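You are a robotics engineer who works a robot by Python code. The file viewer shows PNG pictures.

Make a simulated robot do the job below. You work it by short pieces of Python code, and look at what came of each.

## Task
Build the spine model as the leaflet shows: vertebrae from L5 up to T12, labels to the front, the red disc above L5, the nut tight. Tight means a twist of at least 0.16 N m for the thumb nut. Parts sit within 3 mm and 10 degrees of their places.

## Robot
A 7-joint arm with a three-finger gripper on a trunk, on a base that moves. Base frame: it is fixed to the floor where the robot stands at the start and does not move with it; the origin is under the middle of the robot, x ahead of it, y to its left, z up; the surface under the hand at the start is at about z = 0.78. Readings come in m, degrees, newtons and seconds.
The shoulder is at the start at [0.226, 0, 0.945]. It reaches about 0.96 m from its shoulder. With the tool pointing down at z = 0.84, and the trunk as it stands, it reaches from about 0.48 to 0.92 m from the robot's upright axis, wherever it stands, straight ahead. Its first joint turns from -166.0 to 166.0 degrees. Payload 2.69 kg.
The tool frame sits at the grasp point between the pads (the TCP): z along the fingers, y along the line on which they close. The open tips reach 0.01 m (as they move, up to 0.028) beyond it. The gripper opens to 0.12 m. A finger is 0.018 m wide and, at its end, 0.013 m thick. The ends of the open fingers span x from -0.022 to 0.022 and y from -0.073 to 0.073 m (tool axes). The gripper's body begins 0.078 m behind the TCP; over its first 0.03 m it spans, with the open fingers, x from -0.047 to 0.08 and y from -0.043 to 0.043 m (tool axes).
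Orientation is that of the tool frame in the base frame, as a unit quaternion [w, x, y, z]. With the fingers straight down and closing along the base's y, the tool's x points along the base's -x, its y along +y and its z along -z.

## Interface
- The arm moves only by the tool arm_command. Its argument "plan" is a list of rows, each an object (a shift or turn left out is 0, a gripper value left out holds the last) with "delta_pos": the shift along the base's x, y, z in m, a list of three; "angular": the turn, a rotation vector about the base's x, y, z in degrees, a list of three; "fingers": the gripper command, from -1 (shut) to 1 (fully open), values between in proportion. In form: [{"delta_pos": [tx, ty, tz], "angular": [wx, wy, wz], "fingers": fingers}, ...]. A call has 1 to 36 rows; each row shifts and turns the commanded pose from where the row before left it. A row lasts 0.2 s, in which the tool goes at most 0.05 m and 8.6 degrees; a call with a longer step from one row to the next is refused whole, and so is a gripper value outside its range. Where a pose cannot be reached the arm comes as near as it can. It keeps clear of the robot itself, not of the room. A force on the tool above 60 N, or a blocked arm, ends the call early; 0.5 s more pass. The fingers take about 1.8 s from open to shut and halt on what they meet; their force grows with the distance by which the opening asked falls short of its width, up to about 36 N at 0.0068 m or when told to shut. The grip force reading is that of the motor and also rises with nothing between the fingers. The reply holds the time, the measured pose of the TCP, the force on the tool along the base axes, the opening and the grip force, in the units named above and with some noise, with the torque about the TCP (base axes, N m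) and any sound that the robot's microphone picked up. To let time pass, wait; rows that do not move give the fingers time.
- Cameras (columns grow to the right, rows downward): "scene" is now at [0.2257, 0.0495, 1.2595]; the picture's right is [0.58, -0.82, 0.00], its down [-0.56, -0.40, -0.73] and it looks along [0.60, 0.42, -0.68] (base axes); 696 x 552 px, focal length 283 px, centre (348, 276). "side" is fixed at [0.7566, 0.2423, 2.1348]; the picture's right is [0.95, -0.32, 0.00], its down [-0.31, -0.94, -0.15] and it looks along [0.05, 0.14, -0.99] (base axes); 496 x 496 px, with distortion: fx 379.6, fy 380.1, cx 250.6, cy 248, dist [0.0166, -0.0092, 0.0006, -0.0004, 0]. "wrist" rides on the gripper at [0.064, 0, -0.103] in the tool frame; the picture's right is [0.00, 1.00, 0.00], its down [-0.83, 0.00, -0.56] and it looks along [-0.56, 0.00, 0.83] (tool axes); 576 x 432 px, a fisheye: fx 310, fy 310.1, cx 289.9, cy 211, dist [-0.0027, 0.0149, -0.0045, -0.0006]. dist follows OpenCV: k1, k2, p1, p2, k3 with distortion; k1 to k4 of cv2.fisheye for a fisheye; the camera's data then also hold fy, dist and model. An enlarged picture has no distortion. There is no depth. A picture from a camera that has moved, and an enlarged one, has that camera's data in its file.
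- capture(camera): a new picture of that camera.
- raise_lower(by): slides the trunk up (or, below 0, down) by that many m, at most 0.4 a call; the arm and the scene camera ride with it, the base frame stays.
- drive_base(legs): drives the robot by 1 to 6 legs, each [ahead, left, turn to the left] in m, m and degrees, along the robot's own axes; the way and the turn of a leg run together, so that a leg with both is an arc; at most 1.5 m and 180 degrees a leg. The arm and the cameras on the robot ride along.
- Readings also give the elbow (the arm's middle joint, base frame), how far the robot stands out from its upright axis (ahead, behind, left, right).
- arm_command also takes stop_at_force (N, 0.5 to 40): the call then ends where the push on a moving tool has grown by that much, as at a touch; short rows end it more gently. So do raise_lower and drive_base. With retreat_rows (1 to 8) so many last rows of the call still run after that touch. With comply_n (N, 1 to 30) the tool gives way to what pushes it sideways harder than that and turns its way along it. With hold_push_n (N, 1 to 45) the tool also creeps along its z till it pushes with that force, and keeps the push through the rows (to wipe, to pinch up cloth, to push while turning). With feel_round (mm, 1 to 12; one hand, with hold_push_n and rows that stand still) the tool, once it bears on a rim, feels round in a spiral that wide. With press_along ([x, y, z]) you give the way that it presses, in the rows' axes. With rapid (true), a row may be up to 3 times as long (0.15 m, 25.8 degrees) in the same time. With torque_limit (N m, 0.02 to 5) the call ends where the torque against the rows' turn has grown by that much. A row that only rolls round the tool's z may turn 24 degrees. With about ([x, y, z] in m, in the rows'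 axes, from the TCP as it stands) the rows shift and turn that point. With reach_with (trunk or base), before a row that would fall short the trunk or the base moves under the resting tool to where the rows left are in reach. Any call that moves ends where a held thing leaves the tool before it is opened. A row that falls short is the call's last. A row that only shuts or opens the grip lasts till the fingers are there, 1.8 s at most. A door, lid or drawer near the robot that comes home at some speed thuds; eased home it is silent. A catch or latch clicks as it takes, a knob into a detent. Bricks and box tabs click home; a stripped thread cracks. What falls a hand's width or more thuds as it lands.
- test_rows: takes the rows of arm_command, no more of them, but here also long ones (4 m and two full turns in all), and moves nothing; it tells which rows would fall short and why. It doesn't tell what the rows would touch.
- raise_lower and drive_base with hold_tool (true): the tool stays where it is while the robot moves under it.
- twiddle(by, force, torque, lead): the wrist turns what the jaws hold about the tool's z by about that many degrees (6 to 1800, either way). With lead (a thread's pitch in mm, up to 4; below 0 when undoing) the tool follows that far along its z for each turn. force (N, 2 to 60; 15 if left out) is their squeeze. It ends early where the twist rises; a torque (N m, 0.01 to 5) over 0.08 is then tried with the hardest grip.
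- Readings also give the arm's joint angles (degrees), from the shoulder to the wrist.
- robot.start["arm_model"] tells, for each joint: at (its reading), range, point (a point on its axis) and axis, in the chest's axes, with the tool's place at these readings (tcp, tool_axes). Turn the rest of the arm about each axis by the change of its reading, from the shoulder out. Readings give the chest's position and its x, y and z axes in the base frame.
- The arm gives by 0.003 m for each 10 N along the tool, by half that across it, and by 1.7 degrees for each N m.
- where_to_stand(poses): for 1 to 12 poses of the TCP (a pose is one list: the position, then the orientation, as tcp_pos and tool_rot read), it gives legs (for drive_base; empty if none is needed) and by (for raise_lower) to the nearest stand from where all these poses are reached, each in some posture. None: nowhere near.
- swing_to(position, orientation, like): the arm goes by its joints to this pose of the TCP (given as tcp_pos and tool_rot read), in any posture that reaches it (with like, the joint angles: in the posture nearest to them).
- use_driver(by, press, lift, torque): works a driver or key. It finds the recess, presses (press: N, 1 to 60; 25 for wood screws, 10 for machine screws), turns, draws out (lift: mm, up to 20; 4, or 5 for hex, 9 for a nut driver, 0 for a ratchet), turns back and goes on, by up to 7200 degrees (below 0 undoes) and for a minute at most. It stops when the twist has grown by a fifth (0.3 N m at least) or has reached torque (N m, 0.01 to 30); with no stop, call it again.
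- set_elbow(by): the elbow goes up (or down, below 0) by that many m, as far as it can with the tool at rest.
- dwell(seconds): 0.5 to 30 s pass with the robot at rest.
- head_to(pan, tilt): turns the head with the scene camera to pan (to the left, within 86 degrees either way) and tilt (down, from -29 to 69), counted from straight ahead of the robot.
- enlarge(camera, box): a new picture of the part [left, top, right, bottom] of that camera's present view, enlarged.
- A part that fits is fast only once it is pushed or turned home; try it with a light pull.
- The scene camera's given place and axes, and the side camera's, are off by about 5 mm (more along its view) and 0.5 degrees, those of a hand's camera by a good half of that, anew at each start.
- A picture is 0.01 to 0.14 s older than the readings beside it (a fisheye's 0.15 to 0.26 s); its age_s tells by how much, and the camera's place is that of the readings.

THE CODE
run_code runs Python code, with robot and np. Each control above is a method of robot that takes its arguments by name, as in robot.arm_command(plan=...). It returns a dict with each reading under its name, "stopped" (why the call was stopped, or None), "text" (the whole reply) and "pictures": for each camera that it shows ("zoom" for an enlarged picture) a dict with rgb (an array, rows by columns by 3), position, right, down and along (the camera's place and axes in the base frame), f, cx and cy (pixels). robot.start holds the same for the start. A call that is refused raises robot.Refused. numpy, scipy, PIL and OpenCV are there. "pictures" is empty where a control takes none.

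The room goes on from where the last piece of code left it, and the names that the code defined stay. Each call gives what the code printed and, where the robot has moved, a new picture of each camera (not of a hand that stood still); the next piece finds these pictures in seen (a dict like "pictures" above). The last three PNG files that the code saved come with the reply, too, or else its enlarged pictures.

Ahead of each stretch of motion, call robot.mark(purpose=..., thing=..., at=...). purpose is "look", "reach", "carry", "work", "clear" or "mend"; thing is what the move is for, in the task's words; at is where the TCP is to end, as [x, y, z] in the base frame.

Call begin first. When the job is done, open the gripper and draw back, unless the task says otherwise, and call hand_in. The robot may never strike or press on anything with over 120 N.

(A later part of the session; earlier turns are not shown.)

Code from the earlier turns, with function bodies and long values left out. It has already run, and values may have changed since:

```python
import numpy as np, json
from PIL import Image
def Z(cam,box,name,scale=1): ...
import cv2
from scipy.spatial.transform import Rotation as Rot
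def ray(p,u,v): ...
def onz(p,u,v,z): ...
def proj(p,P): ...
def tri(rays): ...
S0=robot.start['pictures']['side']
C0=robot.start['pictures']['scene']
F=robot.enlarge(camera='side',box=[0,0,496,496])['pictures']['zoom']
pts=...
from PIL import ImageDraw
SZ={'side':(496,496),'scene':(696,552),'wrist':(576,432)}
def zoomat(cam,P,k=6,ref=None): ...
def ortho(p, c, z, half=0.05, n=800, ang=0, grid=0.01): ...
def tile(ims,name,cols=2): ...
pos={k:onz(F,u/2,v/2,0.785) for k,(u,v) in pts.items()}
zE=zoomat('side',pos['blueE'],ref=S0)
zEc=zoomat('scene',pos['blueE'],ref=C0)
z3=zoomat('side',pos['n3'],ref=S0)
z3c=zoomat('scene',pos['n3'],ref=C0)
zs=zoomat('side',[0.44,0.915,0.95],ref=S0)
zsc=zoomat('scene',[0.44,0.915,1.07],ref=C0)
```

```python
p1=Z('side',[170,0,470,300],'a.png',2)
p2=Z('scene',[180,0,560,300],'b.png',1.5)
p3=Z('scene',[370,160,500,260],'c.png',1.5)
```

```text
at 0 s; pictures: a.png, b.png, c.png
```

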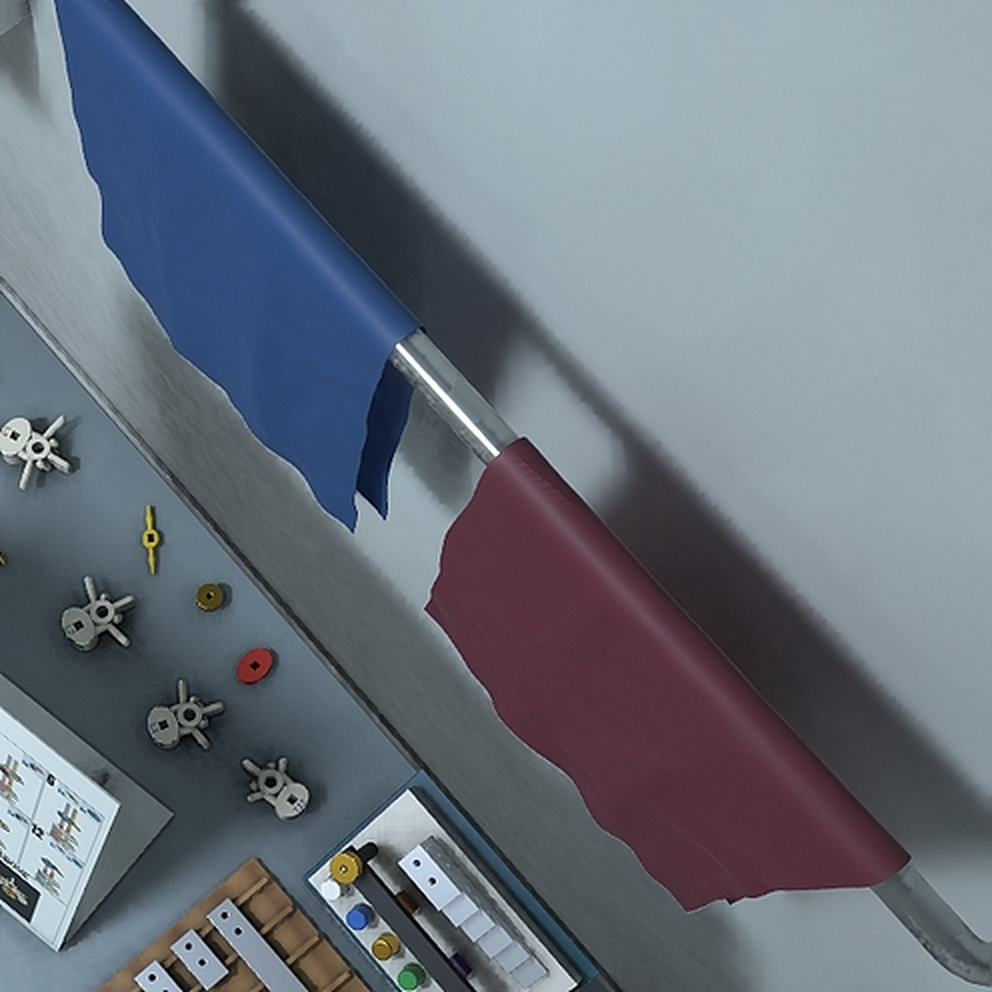

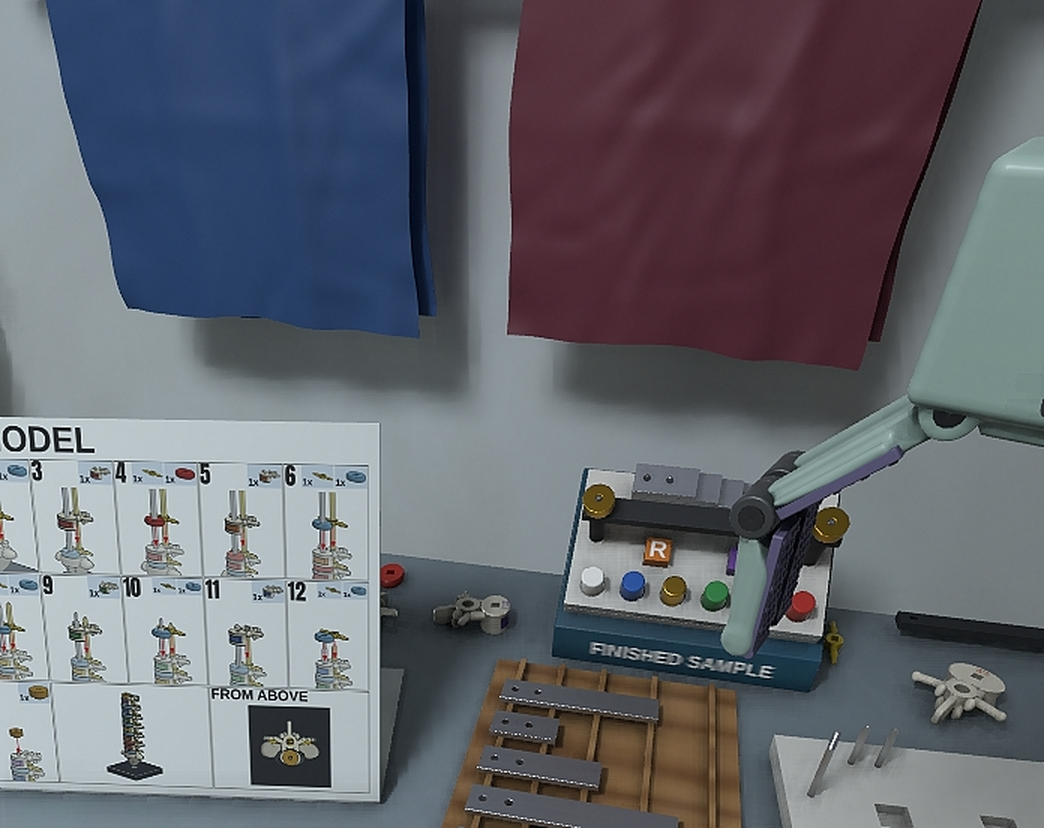

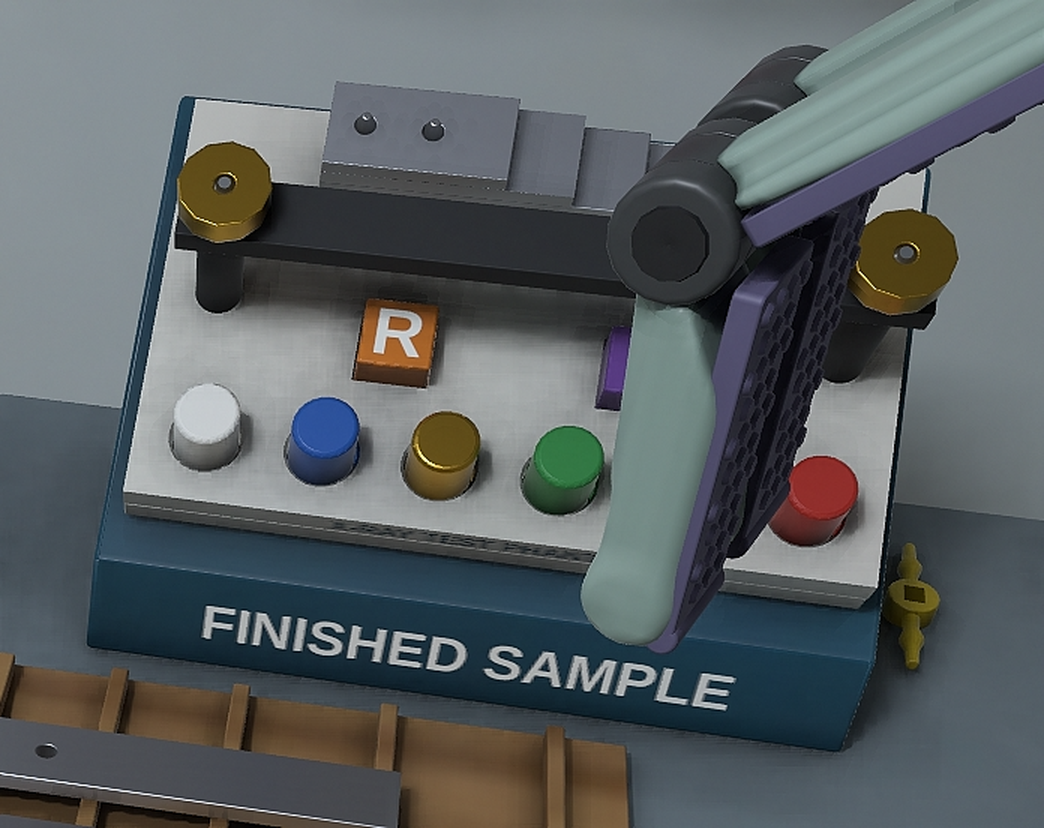

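```python
TH=np.radians(21.4); ea=np.array([np.cos(TH),np.sin(TH),0]); eb=np.array([-np.sin(TH),np.cos(TH),0]); ez=np.array([0,0,1.])
def ab(P): P=np.array(P); return np.array([P[:2]@ea[:2],P[:2]@eb[:2],P[2] if len(P)>2 else 0])
def xy(a,b,z=0): return a*ea+b*eb+z*ez
def T(n,r):
    P,e=tri(r); print(n,P,'ab',ab(P),np.round(e,4)); return P
T('blue towel R',[ray(p1,353/2,532/2),ray(p2,419/1.5,337/1.5)])
T('blue towel R back',[ray(p1,385/2,518/2),ray(p2,436/1.5,316/1.5)])
T('blue towel L',[ray(p1,103/2,238/2),ray(p2,127/1.5,307/1.5)])
T('red towel L',[ray(p1,425/2,608/2),ray(p2,508/1.5,334/1.5)])
T('red towel R',[ray(p1,692/2,911/2),ray(p2,859/1.5,369/1.5)])
T('red disc',[ray(p1,255/2,665/2),ray(p2,392/1.5,573/1.5)])
pA=robot.enlarge(camera='side',box=[290,290,420,420])['pictures']['zoom']
T('sample nut R',[ray(pA,205/2,184/2),ray(p3,905/1.5,252/1.5)])
T('plate FR',[ray(pA,160/2,250/2),ray(p3,873/1.5,588/1.5)])
T('plinth FR top',[ray(pA,157/2,260/2),ray(p3,872/1.5,660/1.5)])
T('plate BR',[ray(pA,414/2,65/2),ray(p3,927/1.5,172/1.5)])
T('n3 hub',[ray(pA,345/2,176/2),ray(p3,914/1.5,593/1.5)])
print('plinth FR bottom',ab(onz(p3,841/1.5,750/1.5,0.775)))
print('plinth FL bottom',ab(onz(p3,88/1.5,645/1.5,0.775)))
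print('table back', ab(onz(p3,1000/1.5,516/1.5,0.775)), ab(onz(p3,50/1.5,400/1.5,0.775)))
for k in pos: print(k,ab(pos[k]))
T('rod tip',[ray(zs,171*496/800,229*496/800),ray(zsc,1062-800,211)])
T('cord tip',[ray(zs,274*496/800,190*496/800),ray(zsc,1167-800,237)])
T('rod shoulder',[ray(zs,205*496/800,262*496/800),ray(zsc,1104-800,279)])
T('cord shoulder',[ray(zs,289*496/800,208*496/800),ray(zsc,1181-800,257)])
pb=robot.enlarge(camera='scene',box=[30,100,190,310])['pictures']['zoom']
T('rod base',[ray(zs,476*496/800,532*496/800),ray(pb,508/1.5,452/1.5)])
```

```text
blue towel R [0.9708 0.6346 1.0137] ab [1.1354 0.2366 1.0137] [0.0018 0.0018]
blue towel R back [1.0002 0.6327 1.0291] ab [1.1621 0.2241 1.0291] [0.0018 0.0018]
blue towel L [0.8421 0.9813 1.0228] ab [1.1421 0.6064 1.0228] [0.0044 0.0044]
red towel L [1.0078 0.5418 1.0228] ab [1.1361 0.1367 1.0228] [0.0019 0.0019]
red towel R [1.1423 0.2066 1.0128] ab [ 1.139  -0.2244  1.0128] [0.0031 0.0031]
red disc [0.8624 0.6036 0.7823] ab [1.0231 0.2473 0.7823] [0.0013 0.0013]
sample nut R [0.9418 0.1546 0.9442] ab [ 0.9332 -0.1997  0.9442] [0.0021 0.0021]
plate FR [0.9294 0.1271 0.8403] ab [ 0.9117 -0.2208  0.8403] [0.003 0.003]
plinth FR top [0.9303 0.1203 0.8141] ab [ 0.9101 -0.2275  0.8141] [0.0023 0.0023]
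plate BR [1.0424 0.1714 0.928 ] ab [ 1.0331 -0.2207  0.928 ] [0.0021 0.0021]
n3 hub [1.0289 0.1255 0.784 ] ab [ 1.0037 -0.2585  0.784 ] [0.0021 0.0021]
plinth FR bottom [ 0.9122 -0.2268  0.775 ]
plinth FL bottom [0.9106 0.0346 0.775 ]
table back [ 1.0826 -0.2985  0.775 ] [1.0812 0.0781 0.775 ]
tableFL [0.5112 0.7841 0.785 ]
tableBL [1.0715 0.7759 0.785 ]
tableFR [ 0.5103 -0.5962  0.785 ]
tableBR [ 1.0745 -0.6009  0.785 ]
blueA [0.5869 0.7259 0.785 ]
blueB [0.5809 0.6369 0.785 ]
blueC [0.8986 0.6914 0.785 ]
blueD [1.0007 0.713  0.785 ]
blueE [ 0.5873 -0.3994  0.785 ]
red [1.024 0.245 0.785]
nut [1.0353 0.3391 0.785 ]
L3 [0.9848 0.6194 0.785 ]
L2 [0.9026 0.4053 0.785 ]
L1 [0.9021 0.257  0.785 ]
T12 [0.956  0.1046 0.785 ]
L5 [ 0.9431 -0.3835  0.785 ]
L4 [ 0.7664 -0.5448  0.785 ]
n1 [0.8885 0.5568 0.785 ]
n2 [1.027  0.4337 0.785 ]
n3 [ 1.0032 -0.2594  0.785 ]
n4 [ 0.9849 -0.5026  0.785 ]
n5 [ 0.8838 -0.5326  0.785 ]
n6 [ 0.5836 -0.2335  0.785 ]
rod tip [0.4264 0.9076 1.0948] ab [0.7281 0.6895 1.0948] [0.0014 0.0014]
cord tip [0.4545 0.9202 1.0787] ab [0.7589 0.6909 1.0787] [0.0012 0.0012]
rod shoulder [0.4266 0.908  1.0727] ab [0.7285 0.6897 1.0727] [0.0013 0.0013]
cord shoulder [0.455  0.9175 1.072 ] ab [0.7584 0.6883 1.072 ] [0.0017 0.0017]
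rod base [0.4288 0.9065 0.8651] ab [0.73   0.6876 0.8651] [0.0021 0.0021]
at 0 s; pictures: 027_zoom.png, 028_zoom.png
```

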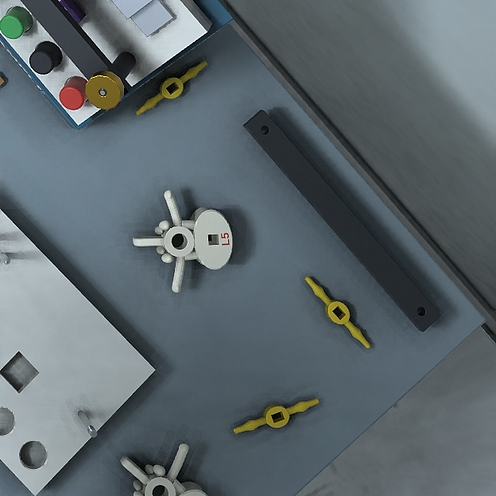

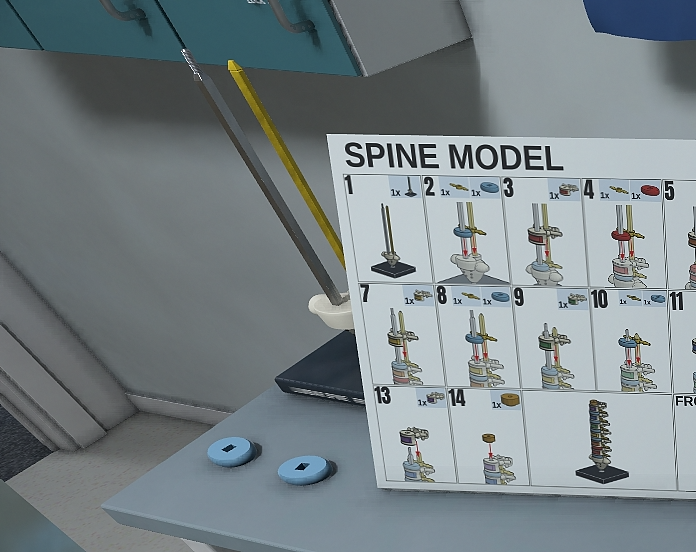

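```python
for i in range(4):
    r=robot.capture(camera='wrist'); p=r['pictures']['wrist']
    print({k:v for k,v in r.items() if k not in('pictures','text')},p['position'],p['right'],p['along'])
print(r['text'])
for uv in [(470,912),(512,970),(390,985)]: print(ab(onz(F,uv[0]/2,uv[1]/2,0.03)))
for uv in [(288,722),(198,750),(315,826)]: print('foot',onz(F,uv[0]/2,uv[1]/2,0.02))
print('table legs',ab(onz(C0,187,413,0)),ab(onz(C0,515,508,0)))
w1=Z('wrist',[20,130,220,400],'a.png',2)
w2=Z('wrist',[376,130,576,400],'b.png',2)
w3=Z('scene',[430,0,696,300],'c.png',1.6)
print({a:b for a,b in w1.items() if a!='rgb'})
```

```text
{'stopped': None, 'taken': ''} [0.4301 0.0374 1.208 ] [-0.0059  1.      0.0002] [ 0.5548  0.0035 -0.832 ]
{'stopped': None, 'taken': ''} [0.4301 0.0374 1.208 ] [-0.0059  1.      0.0002] [ 0.5548  0.0035 -0.832 ]
{'stopped': None, 'taken': ''} [0.4301 0.0374 1.208 ] [-0.0059  1.      0.0002] [ 0.5548  0.0035 -0.832 ]
{'stopped': None, 'taken': ''} [0.4301 0.0374 1.208 ] [-0.0059  1.      0.0002] [ 0.5548  0.0035 -0.832 ]
taken
[ 0.241  -0.5885  0.03  ]
[ 0.2352 -0.7638  0.03  ]
[-0.0257 -0.592   0.03  ]
foot [0.1227 0.144  0.02  ]
foot [-0.1252  0.1504  0.02  ]
foot [ 0.1166 -0.1333  0.02  ]
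table legs [0.5336 0.7531 0.    ] [ 0.5324 -0.5583  0.    ]
{'position': array([0.4301, 0.0374, 1.208 ]), 'right': array([-0.0059,  1.    ,  0.0002]), 'down': array([0.832 , 0.0048, 0.5548]), 'along': array([ 0.5548,  0.0035, -0.832 ]), 'f': 419.2, 'cx': 638.4, 'cy': 153.0, 'age_s': 0.234}
at 0 s; pictures: a.png, b.png, c.png
```

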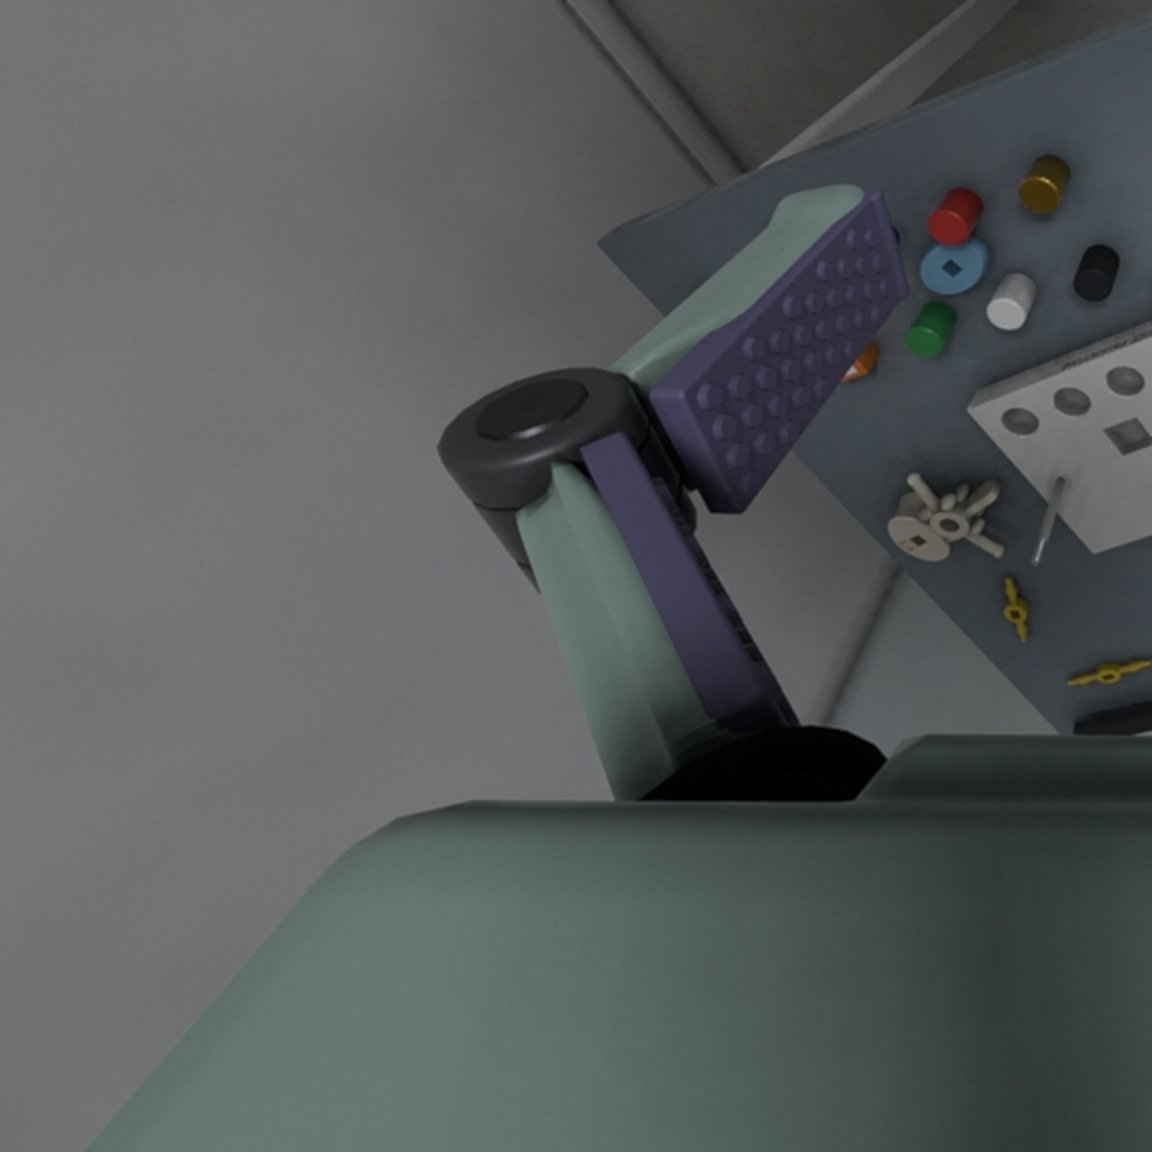

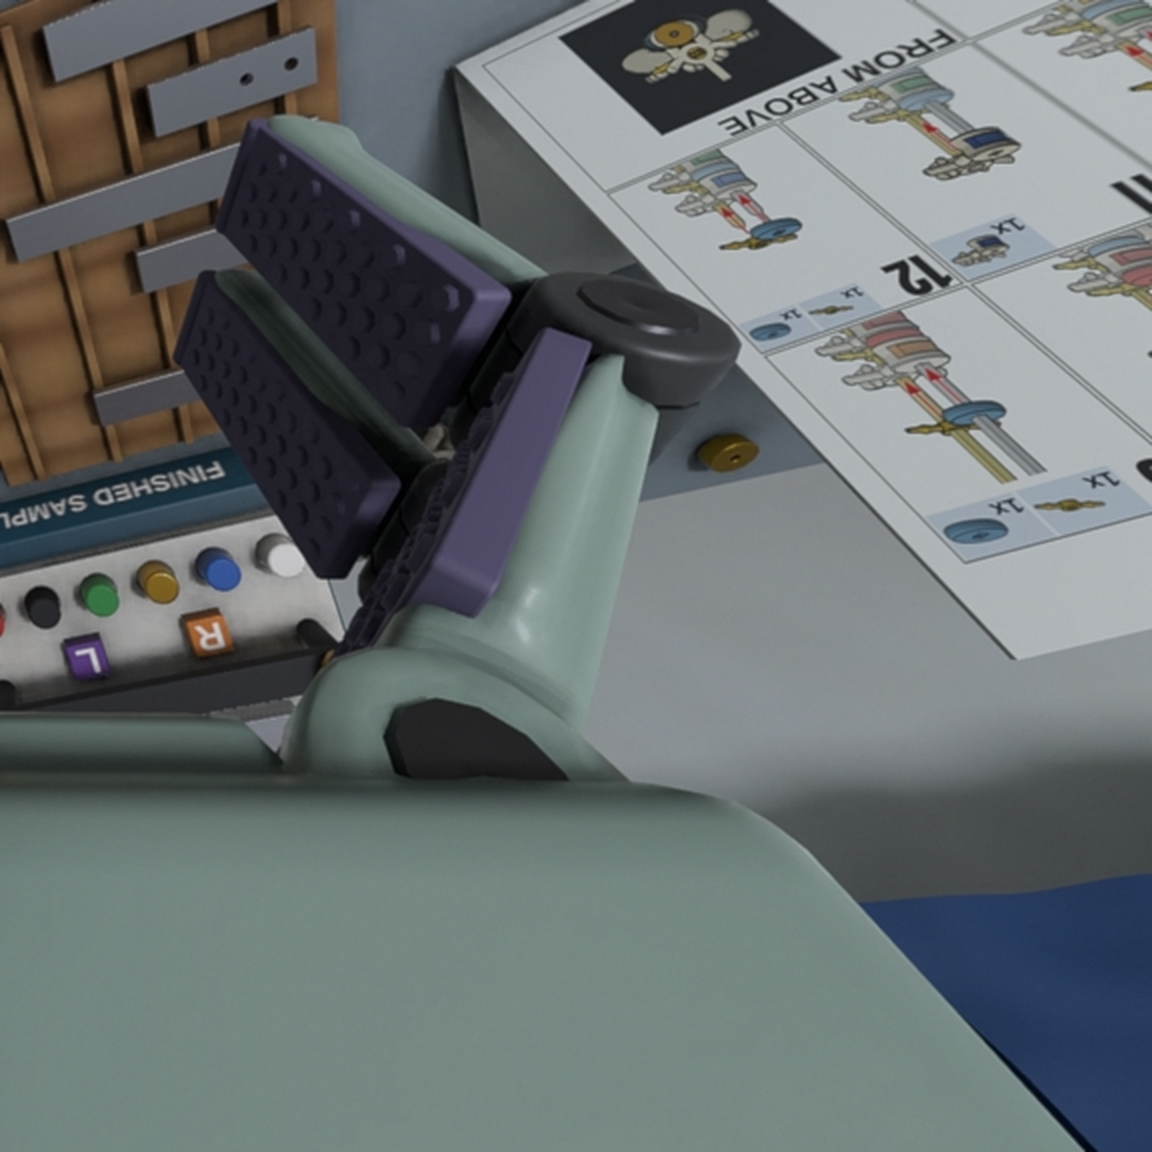

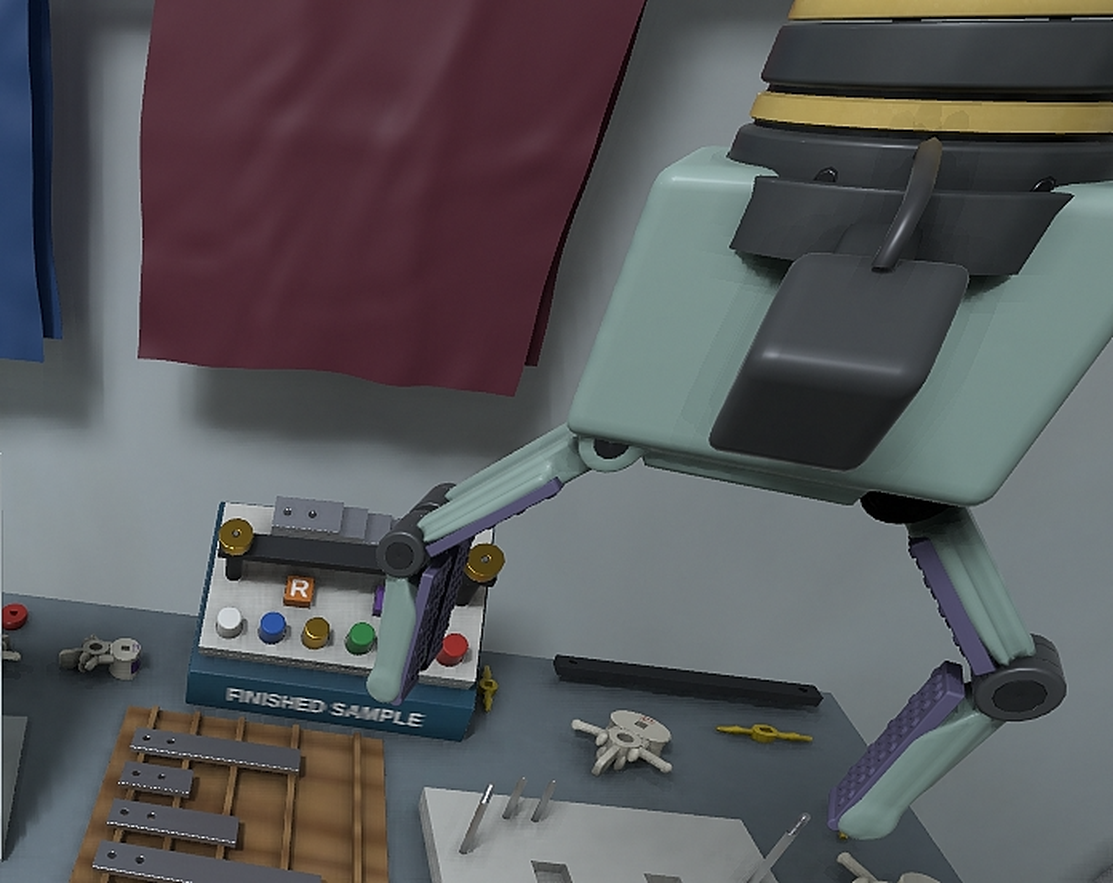

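```python
def Rq(q): return Rot.from_quat([q[1],q[2],q[3],q[0]]).as_matrix()
st=dict(robot.start)
R0=Rq(st['tool_rot']); t0=np.array(st['tcp_pos'])
def totool(o,d,R=R0,t=t0): return R.T@(o-t),R.T@d
def hit(o,d,ax,val): return o+d*(val-o[ax])/d[ax]
for n,(p,u,v,y) in {'s tip+':(w1,877,198,-.06),'s tip-':(w1,906,293,-.06),'s top+':(w1,686,398,-.06),'s top-':(w1,742,505,-.06),
  'd tip1':(w2,250,125,.06),'d tip2':(w2,218,225,.06),'d tip3':(w2,200,275,.06),'d tip4':(w2,174,358,.06),'d top1':(w2,475,292,.06),'d top3':(w2,372,487,.06),'d top4':(w2,325,570,.06)}.items():
    o,d=totool(*ray(p,u/2,v/2)); print(n,hit(o,d,1,y)*1000)
for n,(p,u,v,x) in {'s knuckle':(w1,533,408,.010),'d knuckle':(w2,638,305,.023)}.items():
    o,d=totool(*ray(p,u/2,v/2)); print(n,hit(o,d,0,x)*1000)
for n,(u,v,x) in {'d kn':(398,553,.023),'d pivot':(611,447,.023),'s kn':(1020,693,.010),'d tip':(385,700,.02),'body L':(568,425,.047),'body R':(990,503,.047)}.items():
    o,d=totool(*ray(w3,u/1.6,v/1.6)); print(n,hit(o,d,0,x)*1000)
AM=robot.start['arm_model']
q0=np.radians(AM['at']); PT=np.array(AM['point']); AX=np.array(AM['axis']); AX/=np.linalg.norm(AX,axis=1)[:,None]
QL=np.radians(np.array(AM['range']))
def fk(q):
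    R=np.eye(3);t=np.zeros(3);P=[];A=[]
    for i in range(7):
        p=R@PT[i]+t;a=R@AX[i];P.append(p);A.append(a)
        Ri=Rot.from_rotvec(a*(q[i]-q0[i])).as_matrix()
        R=Ri@R;t=Ri@(t-p)+p
    return R@np.array(AM['tcp'])+t,R@np.array(AM['tool_axes']).T,np.array(P),np.array(A)
print(fk(np.zeros(7)))
```

```text
s tip+ [  9.0651 -60.      11.0082]
s tip- [ -8.2743 -60.      11.5666]
s top+ [ 10.3939 -60.     -37.0834]
s top- [ -5.4774 -60.     -36.7646]
d tip1 [25.591  60.      2.7286]
d tip2 [ 9.8986 60.      2.6818]
d tip3 [ 0.7506 60.      3.2056]
d tip4 [-15.5662  60.       3.031 ]
d top1 [ 26.777   60.     -41.9446]
d top3 [  1.9725  60.     -42.5039]
d top4 [-12.0615  60.     -42.4378]
s knuckle [ 10.     -74.8188 -38.2725]
d knuckle [ 23.      80.3482 -38.2742]
d kn [ 23.      73.1967 -40.2485]
d pivot [ 23.      29.5181 -80.1313]
s kn [ 10.     -72.9089 -40.8513]
d tip [20.     65.2679 12.0747]
body L [ 47.      37.8731 -90.104 ]
body R [ 47.     -36.8138 -90.2539]
(array([ 0.0999, -0.0001, -0.9554]), array([[-1.,  0.,  0.],
       [ 0.,  1., -0.],
       [-0., -0., -1.]]), array([[ 0.1   ,  0.    ,  0.1   ],
       [ 0.1   ,  0.    ,  0.    ],
       [ 0.1   , -0.    , -0.108 ],
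       [ 0.1353, -0.    , -0.36  ],
       [ 0.1   , -0.    , -0.4752],
       [ 0.1   , -0.0001, -0.72  ],
       [ 0.0999, -0.0001, -0.79  ]]), array([[ 0.    ,  0.    , -1.    ],
       [ 0.    , -1.    ,  0.    ],
       [ 0.    , -0.    , -1.    ],
       [ 0.    , -1.    ,  0.    ],
       [-0.0001, -0.0001, -1.    ],
       [-0.0001, -1.    ,  0.0001],
       [ 0.    , -0.    , -1.    ]]))
at 0 s; pictures: none, as the robot has not moved
```

```python
def Rtool(phi):
    a=np.radians(phi); x=np.array([np.cos(a),np.sin(a),0]); z=np.array([0,0,-1.]); return np.stack([x,np.cross(z,x),z],1)
def Rz(deg): return Rot.from_euler('z',deg,degrees=True).as_matrix()
def chest(base,zc=1.035):
    R=Rz(base[2]); return np.array([base[0],base[1],zc])+R@np.array([0.1288,0,0]),R
def ik_all(P,phi,base,zc=1.035,step=5):
    c,Rc=chest(base,zc); Rt=Rc.T@Rtool(phi); p=Rc.T@(np.array(P)-c); W=p-Rt[:,2]*0.2354; S=np.array([0.1,0,0])
    d=np.linalg.norm(W-S); L=np.hypot(0.36,0.0353)
    if d>2*L-0.004: return []
    u=(W-S)/d; h=np.sqrt(L*L-d*d/4); up=ez-u*(u@ez); up/=np.linalg.norm(up); rt=np.cross(u,up)
    out=[]
    for sw in range(-170,180,step):
        n=up*np.cos(np.radians(sw))+rt*np.sin(np.radians(sw)); E=S+u*d/2+n*h
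        al=np.arctan2(h,d/2); dl=np.arctan2(0.0353,0.36)
        ua=u*np.cos(al+dl)+n*np.sin(al+dl) if False else None
        # two signs of the elbow offset; keep the one that the start posture has
        ua=u*np.cos(al-dl)+n*np.sin(al-dl); fa=u*np.cos(al-dl)-n*np.sin(al-dl)
        q2=np.degrees(np.arccos(-ua[2])); q6=np.degrees(np.arccos(fa@Rt[:,2])); hd=np.degrees(np.arctan2(fa[1],fa[0]))+base[2]
        if q2<=124 and q6<=115: out.append((sw,c+Rc@E,c+Rc@W,q2,q6,hd))
    return out
print(np.linalg.norm(PT[3]-PT[1]),np.linalg.norm(PT[5]-PT[3]))
for o in ik_all(t0,180,(-0.0025,0,0),0.944,step=1): print(o)
```

```text
0.3617303139080273 0.3616767341148722
at 0 s; pictures: none, as the robot has not moved
```

```python
def ik_all(P,phi,base,zc=1.035,step=5):
    c,Rc=chest(base,zc); Rt=Rc.T@Rtool(phi); p=Rc.T@(np.array(P)-c); W=p-Rt[:,2]*0.2354; S=np.array([0.1,0,0])
    d=np.linalg.norm(W-S); L=np.hypot(0.36,0.0353)
    if d>0.7195: return []
    u=(W-S)/d; h=np.sqrt(L*L-d*d/4); up=ez-u*(u@ez); up/=np.linalg.norm(up); rt=np.cross(u,up)
    out=[]
    for sw in range(-175,180,step):
        n=up*np.cos(np.radians(sw))+rt*np.sin(np.radians(sw)); E=S+u*d/2+n*h
        al=np.arctan2(h,d/2); dl=np.arctan2(0.0353,0.36)
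        ua=u*np.cos(al+dl)+n*np.sin(al+dl); fa=u*np.cos(al+dl)-n*np.sin(al+dl)
        q2=np.degrees(np.arccos(-ua[2])); q6=np.degrees(np.arccos(fa@Rt[:,2])); hd=np.degrees(np.arctan2(fa[1],fa[0]))+base[2]
        if q2<=124 and q6<=115.3: out.append((sw,c+Rc@E,c+Rc@W,q2,q6,hd))
    return out
for o in ik_all(t0,180,(-0.0025,0,0),0.944,step=1): print(o)
LTL=np.array([0.4602,0.8051,1.039]);LTR=np.array([0.6909,0.4564,1.039]);LBL=np.array([0.334,0.7235,0.776]);LBR=np.array([0.5636,0.376,0.776])
s_=np.linspace(0,1,30)
LEAF=np.array([LBL+(LBR-LBL)*i+(LTL-LBL)*j for i in s_ for j in s_])
RODS=np.array([xy(a,0.689,z) for a in(0.728,0.758) for z in np.linspace(0.8,1.095,20)])
def segd(A,B,Q):
    t=np.clip((Q-A)@(B-A)/((B-A)@(B-A)),0,1); return np.linalg.norm(Q-(A+t[:,None]*(B-A)),axis=1).min()
def B(a,b,h): p=xy(a,b); return (p[0],p[1],21.4+h)
def report(name,P,base,zc=1.035):
    o=[x for x in ik_all(P,0,base,zc) if x[0]>=0]
    if not o: print(name,'none'); return
    S=chest(base,zc)[0]+chest(base,zc)[1]@np.array([0.1,0,0])
    print(name,'d %.3f'%np.linalg.norm(o[0][2]-S),' | '.join('sw%d leaf %.3f rod %.3f hd %d'%(x[0],min(segd(x[1],x[2],LEAF),segd(S,x[1],LEAF)),segd(x[1],x[2],RODS),x[5]) for x in (o[0],o[len(o)//3],o[-1])))
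for base in [B(0.23,0.25,20),B(0.25,0.2,25)]:
    print(base)
    for z in(1.17,1.13,1.03): report('rod%.2f'%z,xy(0.745,0.689,z),base)
    for k in pos:
        if 'table' not in k: report(k,[*pos[k][:2],0.805],base)
base=B(0.23,-0.06,-21.4);print(base)
for k in ['n4','n5','L4','L5','n3','blueE']: report(k,[*pos[k][:2],0.805],base)
```

```text
(-82, array([0.2933, 0.2795, 1.1636]), array([0.4959, 0.0377, 1.3406]), np.float64(123.3086237807721), np.float64(114.9505634683482), np.float64(-54.01652965895351))
(-81, array([0.2896, 0.2783, 1.1662]), array([0.4959, 0.0377, 1.3406]), np.float64(123.8516003024878), np.float64(114.45264114810342), np.float64(-53.31575738835831))
(81, array([ 0.3635, -0.2503,  1.1662]), array([0.4959, 0.0377, 1.3406]), np.float64(123.8516003024878), np.float64(114.45264114810342), np.float64(69.23663539018618))
(82, array([ 0.3675, -0.2504,  1.1636]), array([0.4959, 0.0377, 1.3406]), np.float64(123.3086237807721), np.float64(114.9505634683482), np.float64(69.93740766078137))
(np.float64(0.12292364156397662), np.float64(0.3166856143632846), 41.4)
rod1.17 none
rod1.13 d 0.574 sw80 leaf 0.174 rod 0.251 hd 116 | sw85 leaf 0.159 rod 0.246 hd 118 | sw90 leaf 0.145 rod 0.241 hd 120
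rod1.03 d 0.523 sw70 leaf 0.171 rod 0.170 hd 117 | sw80 leaf 0.137 rod 0.167 hd 120 | sw100 leaf 0.065 rod 0.154 hd 126
blueA d 0.422 sw55 leaf 0.102 rod 0.106 hd 146 | sw75 leaf 0.051 rod 0.097 hd 150 | sw115 leaf 0.000 rod 0.100 hd 149
blueB d 0.337 sw55 leaf 0.108 rod 0.152 hd 150 | sw75 leaf 0.061 rod 0.148 hd 154 | sw115 leaf 0.001 rod 0.149 hd 153
blueC d 0.581 sw35 leaf 0.127 rod 0.123 hd 87 | sw65 leaf 0.081 rod 0.133 hd 99 | sw125 leaf 0.004 rod 0.131 hd 96
blueD d 0.676 sw0 leaf 0.114 rod 0.121 hd 56 | sw55 leaf 0.065 rod 0.177 hd 78 | sw160 leaf 0.003 rod 0.145 hd 65
blueE none
red d 0.585 sw35 leaf 0.108 rod 0.497 hd 40 | sw65 leaf 0.062 rod 0.515 hd 51 | sw125 leaf 0.029 rod 0.512 hd 49
nut d 0.590 sw35 leaf 0.122 rod 0.431 hd 48 | sw65 leaf 0.066 rod 0.445 hd 60 | sw125 leaf 0.004 rod 0.443 hd 57
L3 d 0.613 sw30 leaf 0.139 rod 0.211 hd 70 | sw65 leaf 0.073 rod 0.229 hd 84 | sw130 leaf 0.004 rod 0.224 hd 80
L2 d 0.464 sw50 leaf 0.083 rod 0.318 hd 78 | sw75 leaf 0.039 rod 0.318 hd 85 | sw120 leaf 0.003 rod 0.318 hd 82
L1 d 0.463 sw50 leaf 0.057 rod 0.456 hd 60 | sw75 leaf 0.025 rod 0.456 hd 67 | sw120 leaf 0.007 rod 0.456 hd 64
T12 d 0.558 sw40 leaf 0.106 rod 0.598 hd 30 | sw70 leaf 0.107 rod 0.615 hd 41 | sw125 leaf 0.095 rod 0.611 hd 37
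L5 none
L4 none
n1 d 0.499 sw50 leaf 0.105 rod 0.186 hd 92 | sw75 leaf 0.056 rod 0.186 hd 99 | sw120 leaf 0.007 rod 0.186 hd 96
n2 d 0.591 sw35 leaf 0.131 rod 0.359 hd 57 | sw65 leaf 0.074 rod 0.370 hd 69 | sw130 leaf 0.005 rod 0.367 hd 65
n3 none
n4 none
n5 none
n6 d 0.579 sw40 leaf 0.279 rod 0.767 hd -24 | sw70 leaf 0.279 rod 0.804 hd -14 | sw125 leaf 0.279 rod 0.787 hd -17
(np.float64(0.15978859709810816), np.float64(0.27743035925691056), 46.4)
rod1.17 none
rod1.13 d 0.588 sw80 leaf 0.169 rod 0.251 hd 118 | sw85 leaf 0.155 rod 0.246 hd 120 | sw90 leaf 0.142 rod 0.240 hd 121
rod1.03 d 0.538 sw70 leaf 0.164 rod 0.170 hd 119 | sw80 leaf 0.132 rod 0.167 hd 122 | sw100 leaf 0.064 rod 0.154 hd 127
blueA d 0.448 sw50 leaf 0.110 rod 0.109 hd 144 | sw75 leaf 0.050 rod 0.097 hd 150 | sw120 leaf 0.005 rod 0.102 hd 148
blueB d 0.362 sw55 leaf 0.106 rod 0.151 hd 151 | sw75 leaf 0.057 rod 0.147 hd 156 | sw115 leaf 0.004 rod 0.148 hd 155
blueC d 0.592 sw35 leaf 0.127 rod 0.125 hd 89 | sw65 leaf 0.076 rod 0.135 hd 101 | sw130 leaf 0.005 rod 0.131 hd 96
blueD d 0.685 sw0 leaf 0.105 rod 0.129 hd 58 | sw60 leaf 0.051 rod 0.182 hd 80 | sw175 leaf 0.006 rod 0.135 hd 61
blueE d 0.708 sw0 leaf 0.275 rod 0.768 hd -58 | sw60 leaf 0.275 rod 0.798 hd -42 | sw175 leaf 0.262 rod 0.772 hd -56
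red d 0.569 sw40 leaf 0.107 rod 0.510 hd 47 | sw70 leaf 0.069 rod 0.518 hd 58 | sw125 leaf 0.053 rod 0.517 hd 54
nut d 0.580 sw35 leaf 0.128 rod 0.438 hd 53 | sw65 leaf 0.071 rod 0.447 hd 65 | sw125 leaf 0.010 rod 0.446 hd 62
L3 d 0.618 sw25 leaf 0.142 rod 0.211 hd 70 | sw60 leaf 0.082 rod 0.230 hd 85 | sw130 leaf 0.007 rod 0.228 hd 82
L2 d 0.458 sw50 leaf 0.088 rod 0.318 hd 83 | sw75 leaf 0.043 rod 0.318 hd 90 | sw120 leaf 0.019 rod 0.318 hd 87
L1 d 0.447 sw50 leaf 0.060 rod 0.456 hd 66 | sw70 leaf 0.035 rod 0.456 hd 71 | sw115 leaf 0.020 rod 0.456 hd 71
T12 d 0.534 sw45 leaf 0.116 rod 0.612 hd 38 | sw70 leaf 0.118 rod 0.617 hd 46 | sw120 leaf 0.113 rod 0.617 hd 44
L5 none
L4 none
n1 d 0.504 sw50 leaf 0.109 rod 0.186 hd 96 | sw75 leaf 0.061 rod 0.186 hd 102 | sw120 leaf 0.001 rod 0.186 hd 100
n2 d 0.586 sw35 leaf 0.137 rod 0.365 hd 61 | sw65 leaf 0.078 rod 0.371 hd 73 | sw125 leaf 0.006 rod 0.371 hd 71
n3 none
n4 none
n5 none
n6 d 0.545 sw45 leaf 0.275 rod 0.796 hd -18 | sw70 leaf 0.275 rod 0.827 hd -10 | sw125 leaf 0.275 rod 0.808 hd -14
(np.float64(0.2360354447086387), np.float64(0.028058311445900826), 0.0)
n4 d 0.650 sw0 leaf 0.436 rod 1.016 hd -12 | sw45 leaf 0.436 rod 1.109 hd 11 | sw140 leaf 0.436 rod 1.100 hd 9
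n5 d 0.588 sw35 leaf 0.436 rod 1.132 hd 6 | sw65 leaf 0.436 rod 1.185 hd 18 | sw125 leaf 0.436 rod 1.171 hd 15
L4 d 0.515 sw45 leaf 0.436 rod 1.181 hd 10 | sw70 leaf 0.436 rod 1.215 hd 18 | sw120 leaf 0.436 rod 1.206 hd 16
L5 d 0.555 sw40 leaf 0.436 rod 1.080 hd 28 | sw70 leaf 0.436 rod 1.088 hd 39 | sw125 leaf 0.436 rod 1.088 hd 35
n3 d 0.572 sw40 leaf 0.436 rod 0.980 hd 40 | sw70 leaf 0.436 rod 0.980 hd 51 | sw125 leaf 0.433 rod 0.980 hd 47
blueE d 0.294 sw55 leaf 0.436 rod 1.097 hd 28 | sw75 leaf 0.436 rod 1.097 hd 31 | sw115 leaf 0.436 rod 1.097 hd 31
at 0 s; pictures: none, as the robot has not moved
```

```python
LOG=[]
def upd(r,show=True):
    global st
    for k,v in r.items():
        if k not in('pictures',): st[k]=v
    if show:
        R=Rq(st['tool_rot']); 
        print('t',st['time'],'tcp',st['tcp_pos'],'phi %.2f tilt'%phi_now(),np.round(np.degrees(R[:2,2]),2),'F',st['wrist_force'],'M',st['moment'],'w',st['width'],'gf',st['gripper_force'],'stop',r.get('stopped'))
        print('   q',st['joint angles'],'elbow',st['elbow'],'base',st['robot x, y, heading'],'trunk',st['trunk travel left (down, up)'])
        ex={k:v for k,v in r.items() if k not in('pictures','text','stopped','time','tcp_pos','tool_rot','wrist_force','moment','width','gripper_force','joint angles','elbow','robot x, y, heading','trunk travel left (down, up)','stands out','chest position','chest axes','head pan, tilt')}
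        if ex: print('   ',ex)
    return r
def phi_now():
    R=Rq(st['tool_rot']); return np.degrees(np.arctan2(R[1,0],R[0,0]))
def tcp(): return np.array(st['tcp_pos'])
def wrap(a): return (a+180)%360-180
def drive_to(base):
    x,y,h=st['robot x, y, heading']; d=np.array([base[0]-x,base[1]-y,0]); dh=wrap(base[2]-h)
    # an arc: the chord lies along the mid heading
    v=Rz(-(h+dh/2))@d
    if abs(dh)>1e-3: v=v*(np.radians(dh)/2)/np.sin(np.radians(dh)/2)
    return upd(robot.drive_base(legs=[[float(v[0]),float(v[1]),float(dh)]]))
RB=B(0.23,-0.06,-21.4)
robot.mark(purpose='reach',thing='nerve',at=[float(pos['n4'][0]),float(pos['n4'][1]),0.805])
upd(robot.raise_lower(by=0.09))
drive_to(RB)
r=upd(robot.head_to(pan=0,tilt=45))
print(r['text'])
```

```text
t 1.6 tcp [0.4962, 0.0377, 1.1943] phi 180.00 tilt [0. 0.] F [0.2, 0.4, 0.7] M [-0.04, -0.02, 0.01] w 0.1202 gf 0.1 stop None
   q [64.9, 122.8, -42.2, 108.2, -38.5, 115.0, -109.6] elbow [0.3667, -0.2523, 1.2514] base [-0.0025, -0.0002, -0.1] trunk [-0.612, 0.001]
t 3.7 tcp [0.7354, 0.0656, 1.1949] phi 179.77 tilt [0. 0.] F [0.0, 0.4, -0.6] M [0.02, 0.03, 0.04] w 0.1202 gf 0.1 stop None
   q [64.8, 122.8, -42.1, 108.1, -38.5, 115.1, -109.6] elbow [0.6093, -0.2226, 1.2534] base [0.2374, 0.0278, 0.3] trunk [-0.612, 0.001]
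t 5.1 tcp [0.7358, 0.0656, 1.1951] phi 179.77 tilt [0. 0.] F [-0.3, 0.7, -0.7] M [-0.03, -0.01, 0.01] w 0.1202 gf 0.1 stop None
   q [64.8, 122.8, -42.1, 108.1, -38.5, 115.1, -109.6] elbow [0.6121, -0.2251, 1.2526] base [0.2394, 0.0313, -0.2] trunk [-0.612, 0.001]
time: 5.1
tcp_pos: [0.7358, 0.0656, 1.1951]
tool_rot: [0.0, 0.002, 1.0, 0.0]
wrist_force: [-0.3, 0.7, -0.7]
moment: [-0.03, -0.01, 0.01]
width: 0.1202
gripper_force: 0.1
joint angles: [64.8, 122.8, -42.1, 108.1, -38.5, 115.1, -109.6]
elbow: [0.6121, -0.2251, 1.2526]
trunk travel left (down, up): [-0.612, 0.001]
robot x, y, heading: [0.2394, 0.0313, -0.2]
stands out: [0.543, 0.306, 0.306, 0.316]
chest position: [0.3666, 0.0292, 1.0355]
chest axes: [[1.0, -0.003, 0.0], [0.003, 1.0, 0.0], [0.0, 0.0, 1.0]]
head pan, tilt: [0.0, 45.0]
at 5 s; pictures: scene, wrist, side
```

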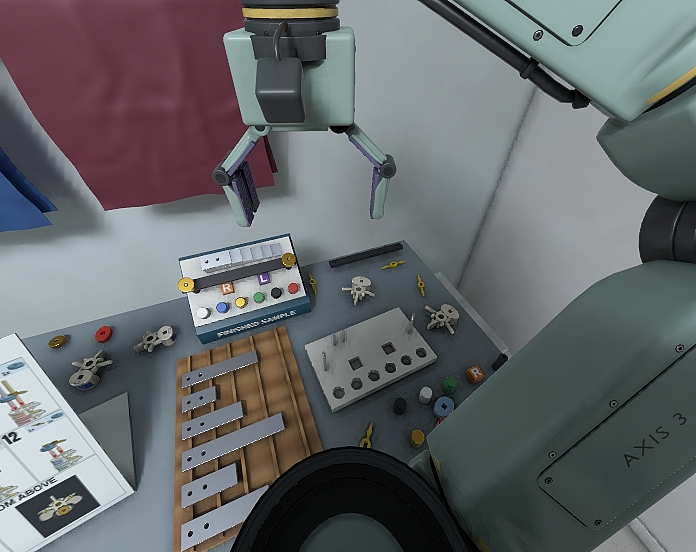

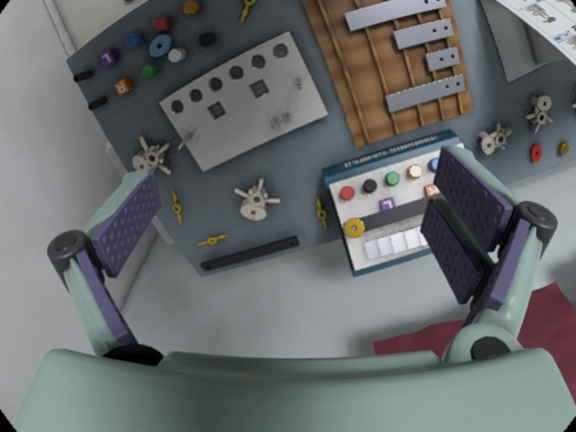

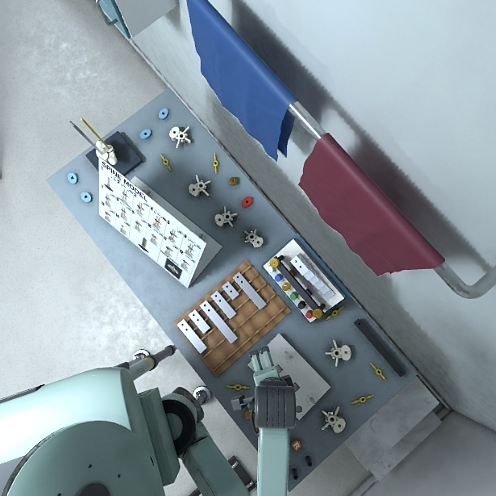

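```python
print('corner',ab(onz(F,900/2,820/2,0.0)),ab(onz(F,745/2,945/2,0.0)),ab(onz(F,700/2,990/2,0.0)))
C1=seen['scene']; W1=seen['wrist']
T('wall corner a',[ray(C1,534,85),(np.array(onz(F,903/2,820/2,0.05)),ez)])
e1=onz(pA,612/2,555/2,0.779);e2=onz(pA,738/2,694/2,0.779);print(e1,e2,np.linalg.norm(e1-e2),np.degrees(np.arctan2(*(e1-e2)[[1,0]])),onz(pA,676/2,624/2,0.783))
import pickle
CAL=[]
def wz(P,k=6):
    p=zoomat('wrist',P,k); p=dict(p); p['tcp']=tcp(); p['Rt']=Rq(st['tool_rot']); return p
def mount(p): return p['Rt'].T@(p['position']-p['tcp']), p['Rt'].T@np.stack([p['right'],p['down'],p['along']],1)
v1=wz([1.06,-0.08,0.78],3); print(mount(v1))
Image.fromarray(v1['rgb']).resize((1152,864),Image.LANCZOS).save('a.png')
Z('scene',[200,0,420,240],'b.png',1.6)
```

```text
corner [ 1.2562 -1.1525  0.    ] [ 0.7307 -1.116   0.    ] [ 0.5686 -1.1211  0.    ]
wall corner a [ 1.5807 -0.592   1.1331] ab [ 1.2557 -1.128   1.1331] [0.0058 0.0058]
[ 1.0859 -0.0734  0.779 ] [ 1.1178 -0.1476  0.779 ] 0.08073231585729743 113.21972687308858 [ 1.1014 -0.1095  0.783 ]
(array([ 0.0639, -0.0001, -0.1026]), array([[ 0.0049, -0.8316, -0.5554],
       [ 1.    ,  0.0041,  0.0026],
       [ 0.0001, -0.5554,  0.8316]]))
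at 5 s; pictures: a.png, b.png
```

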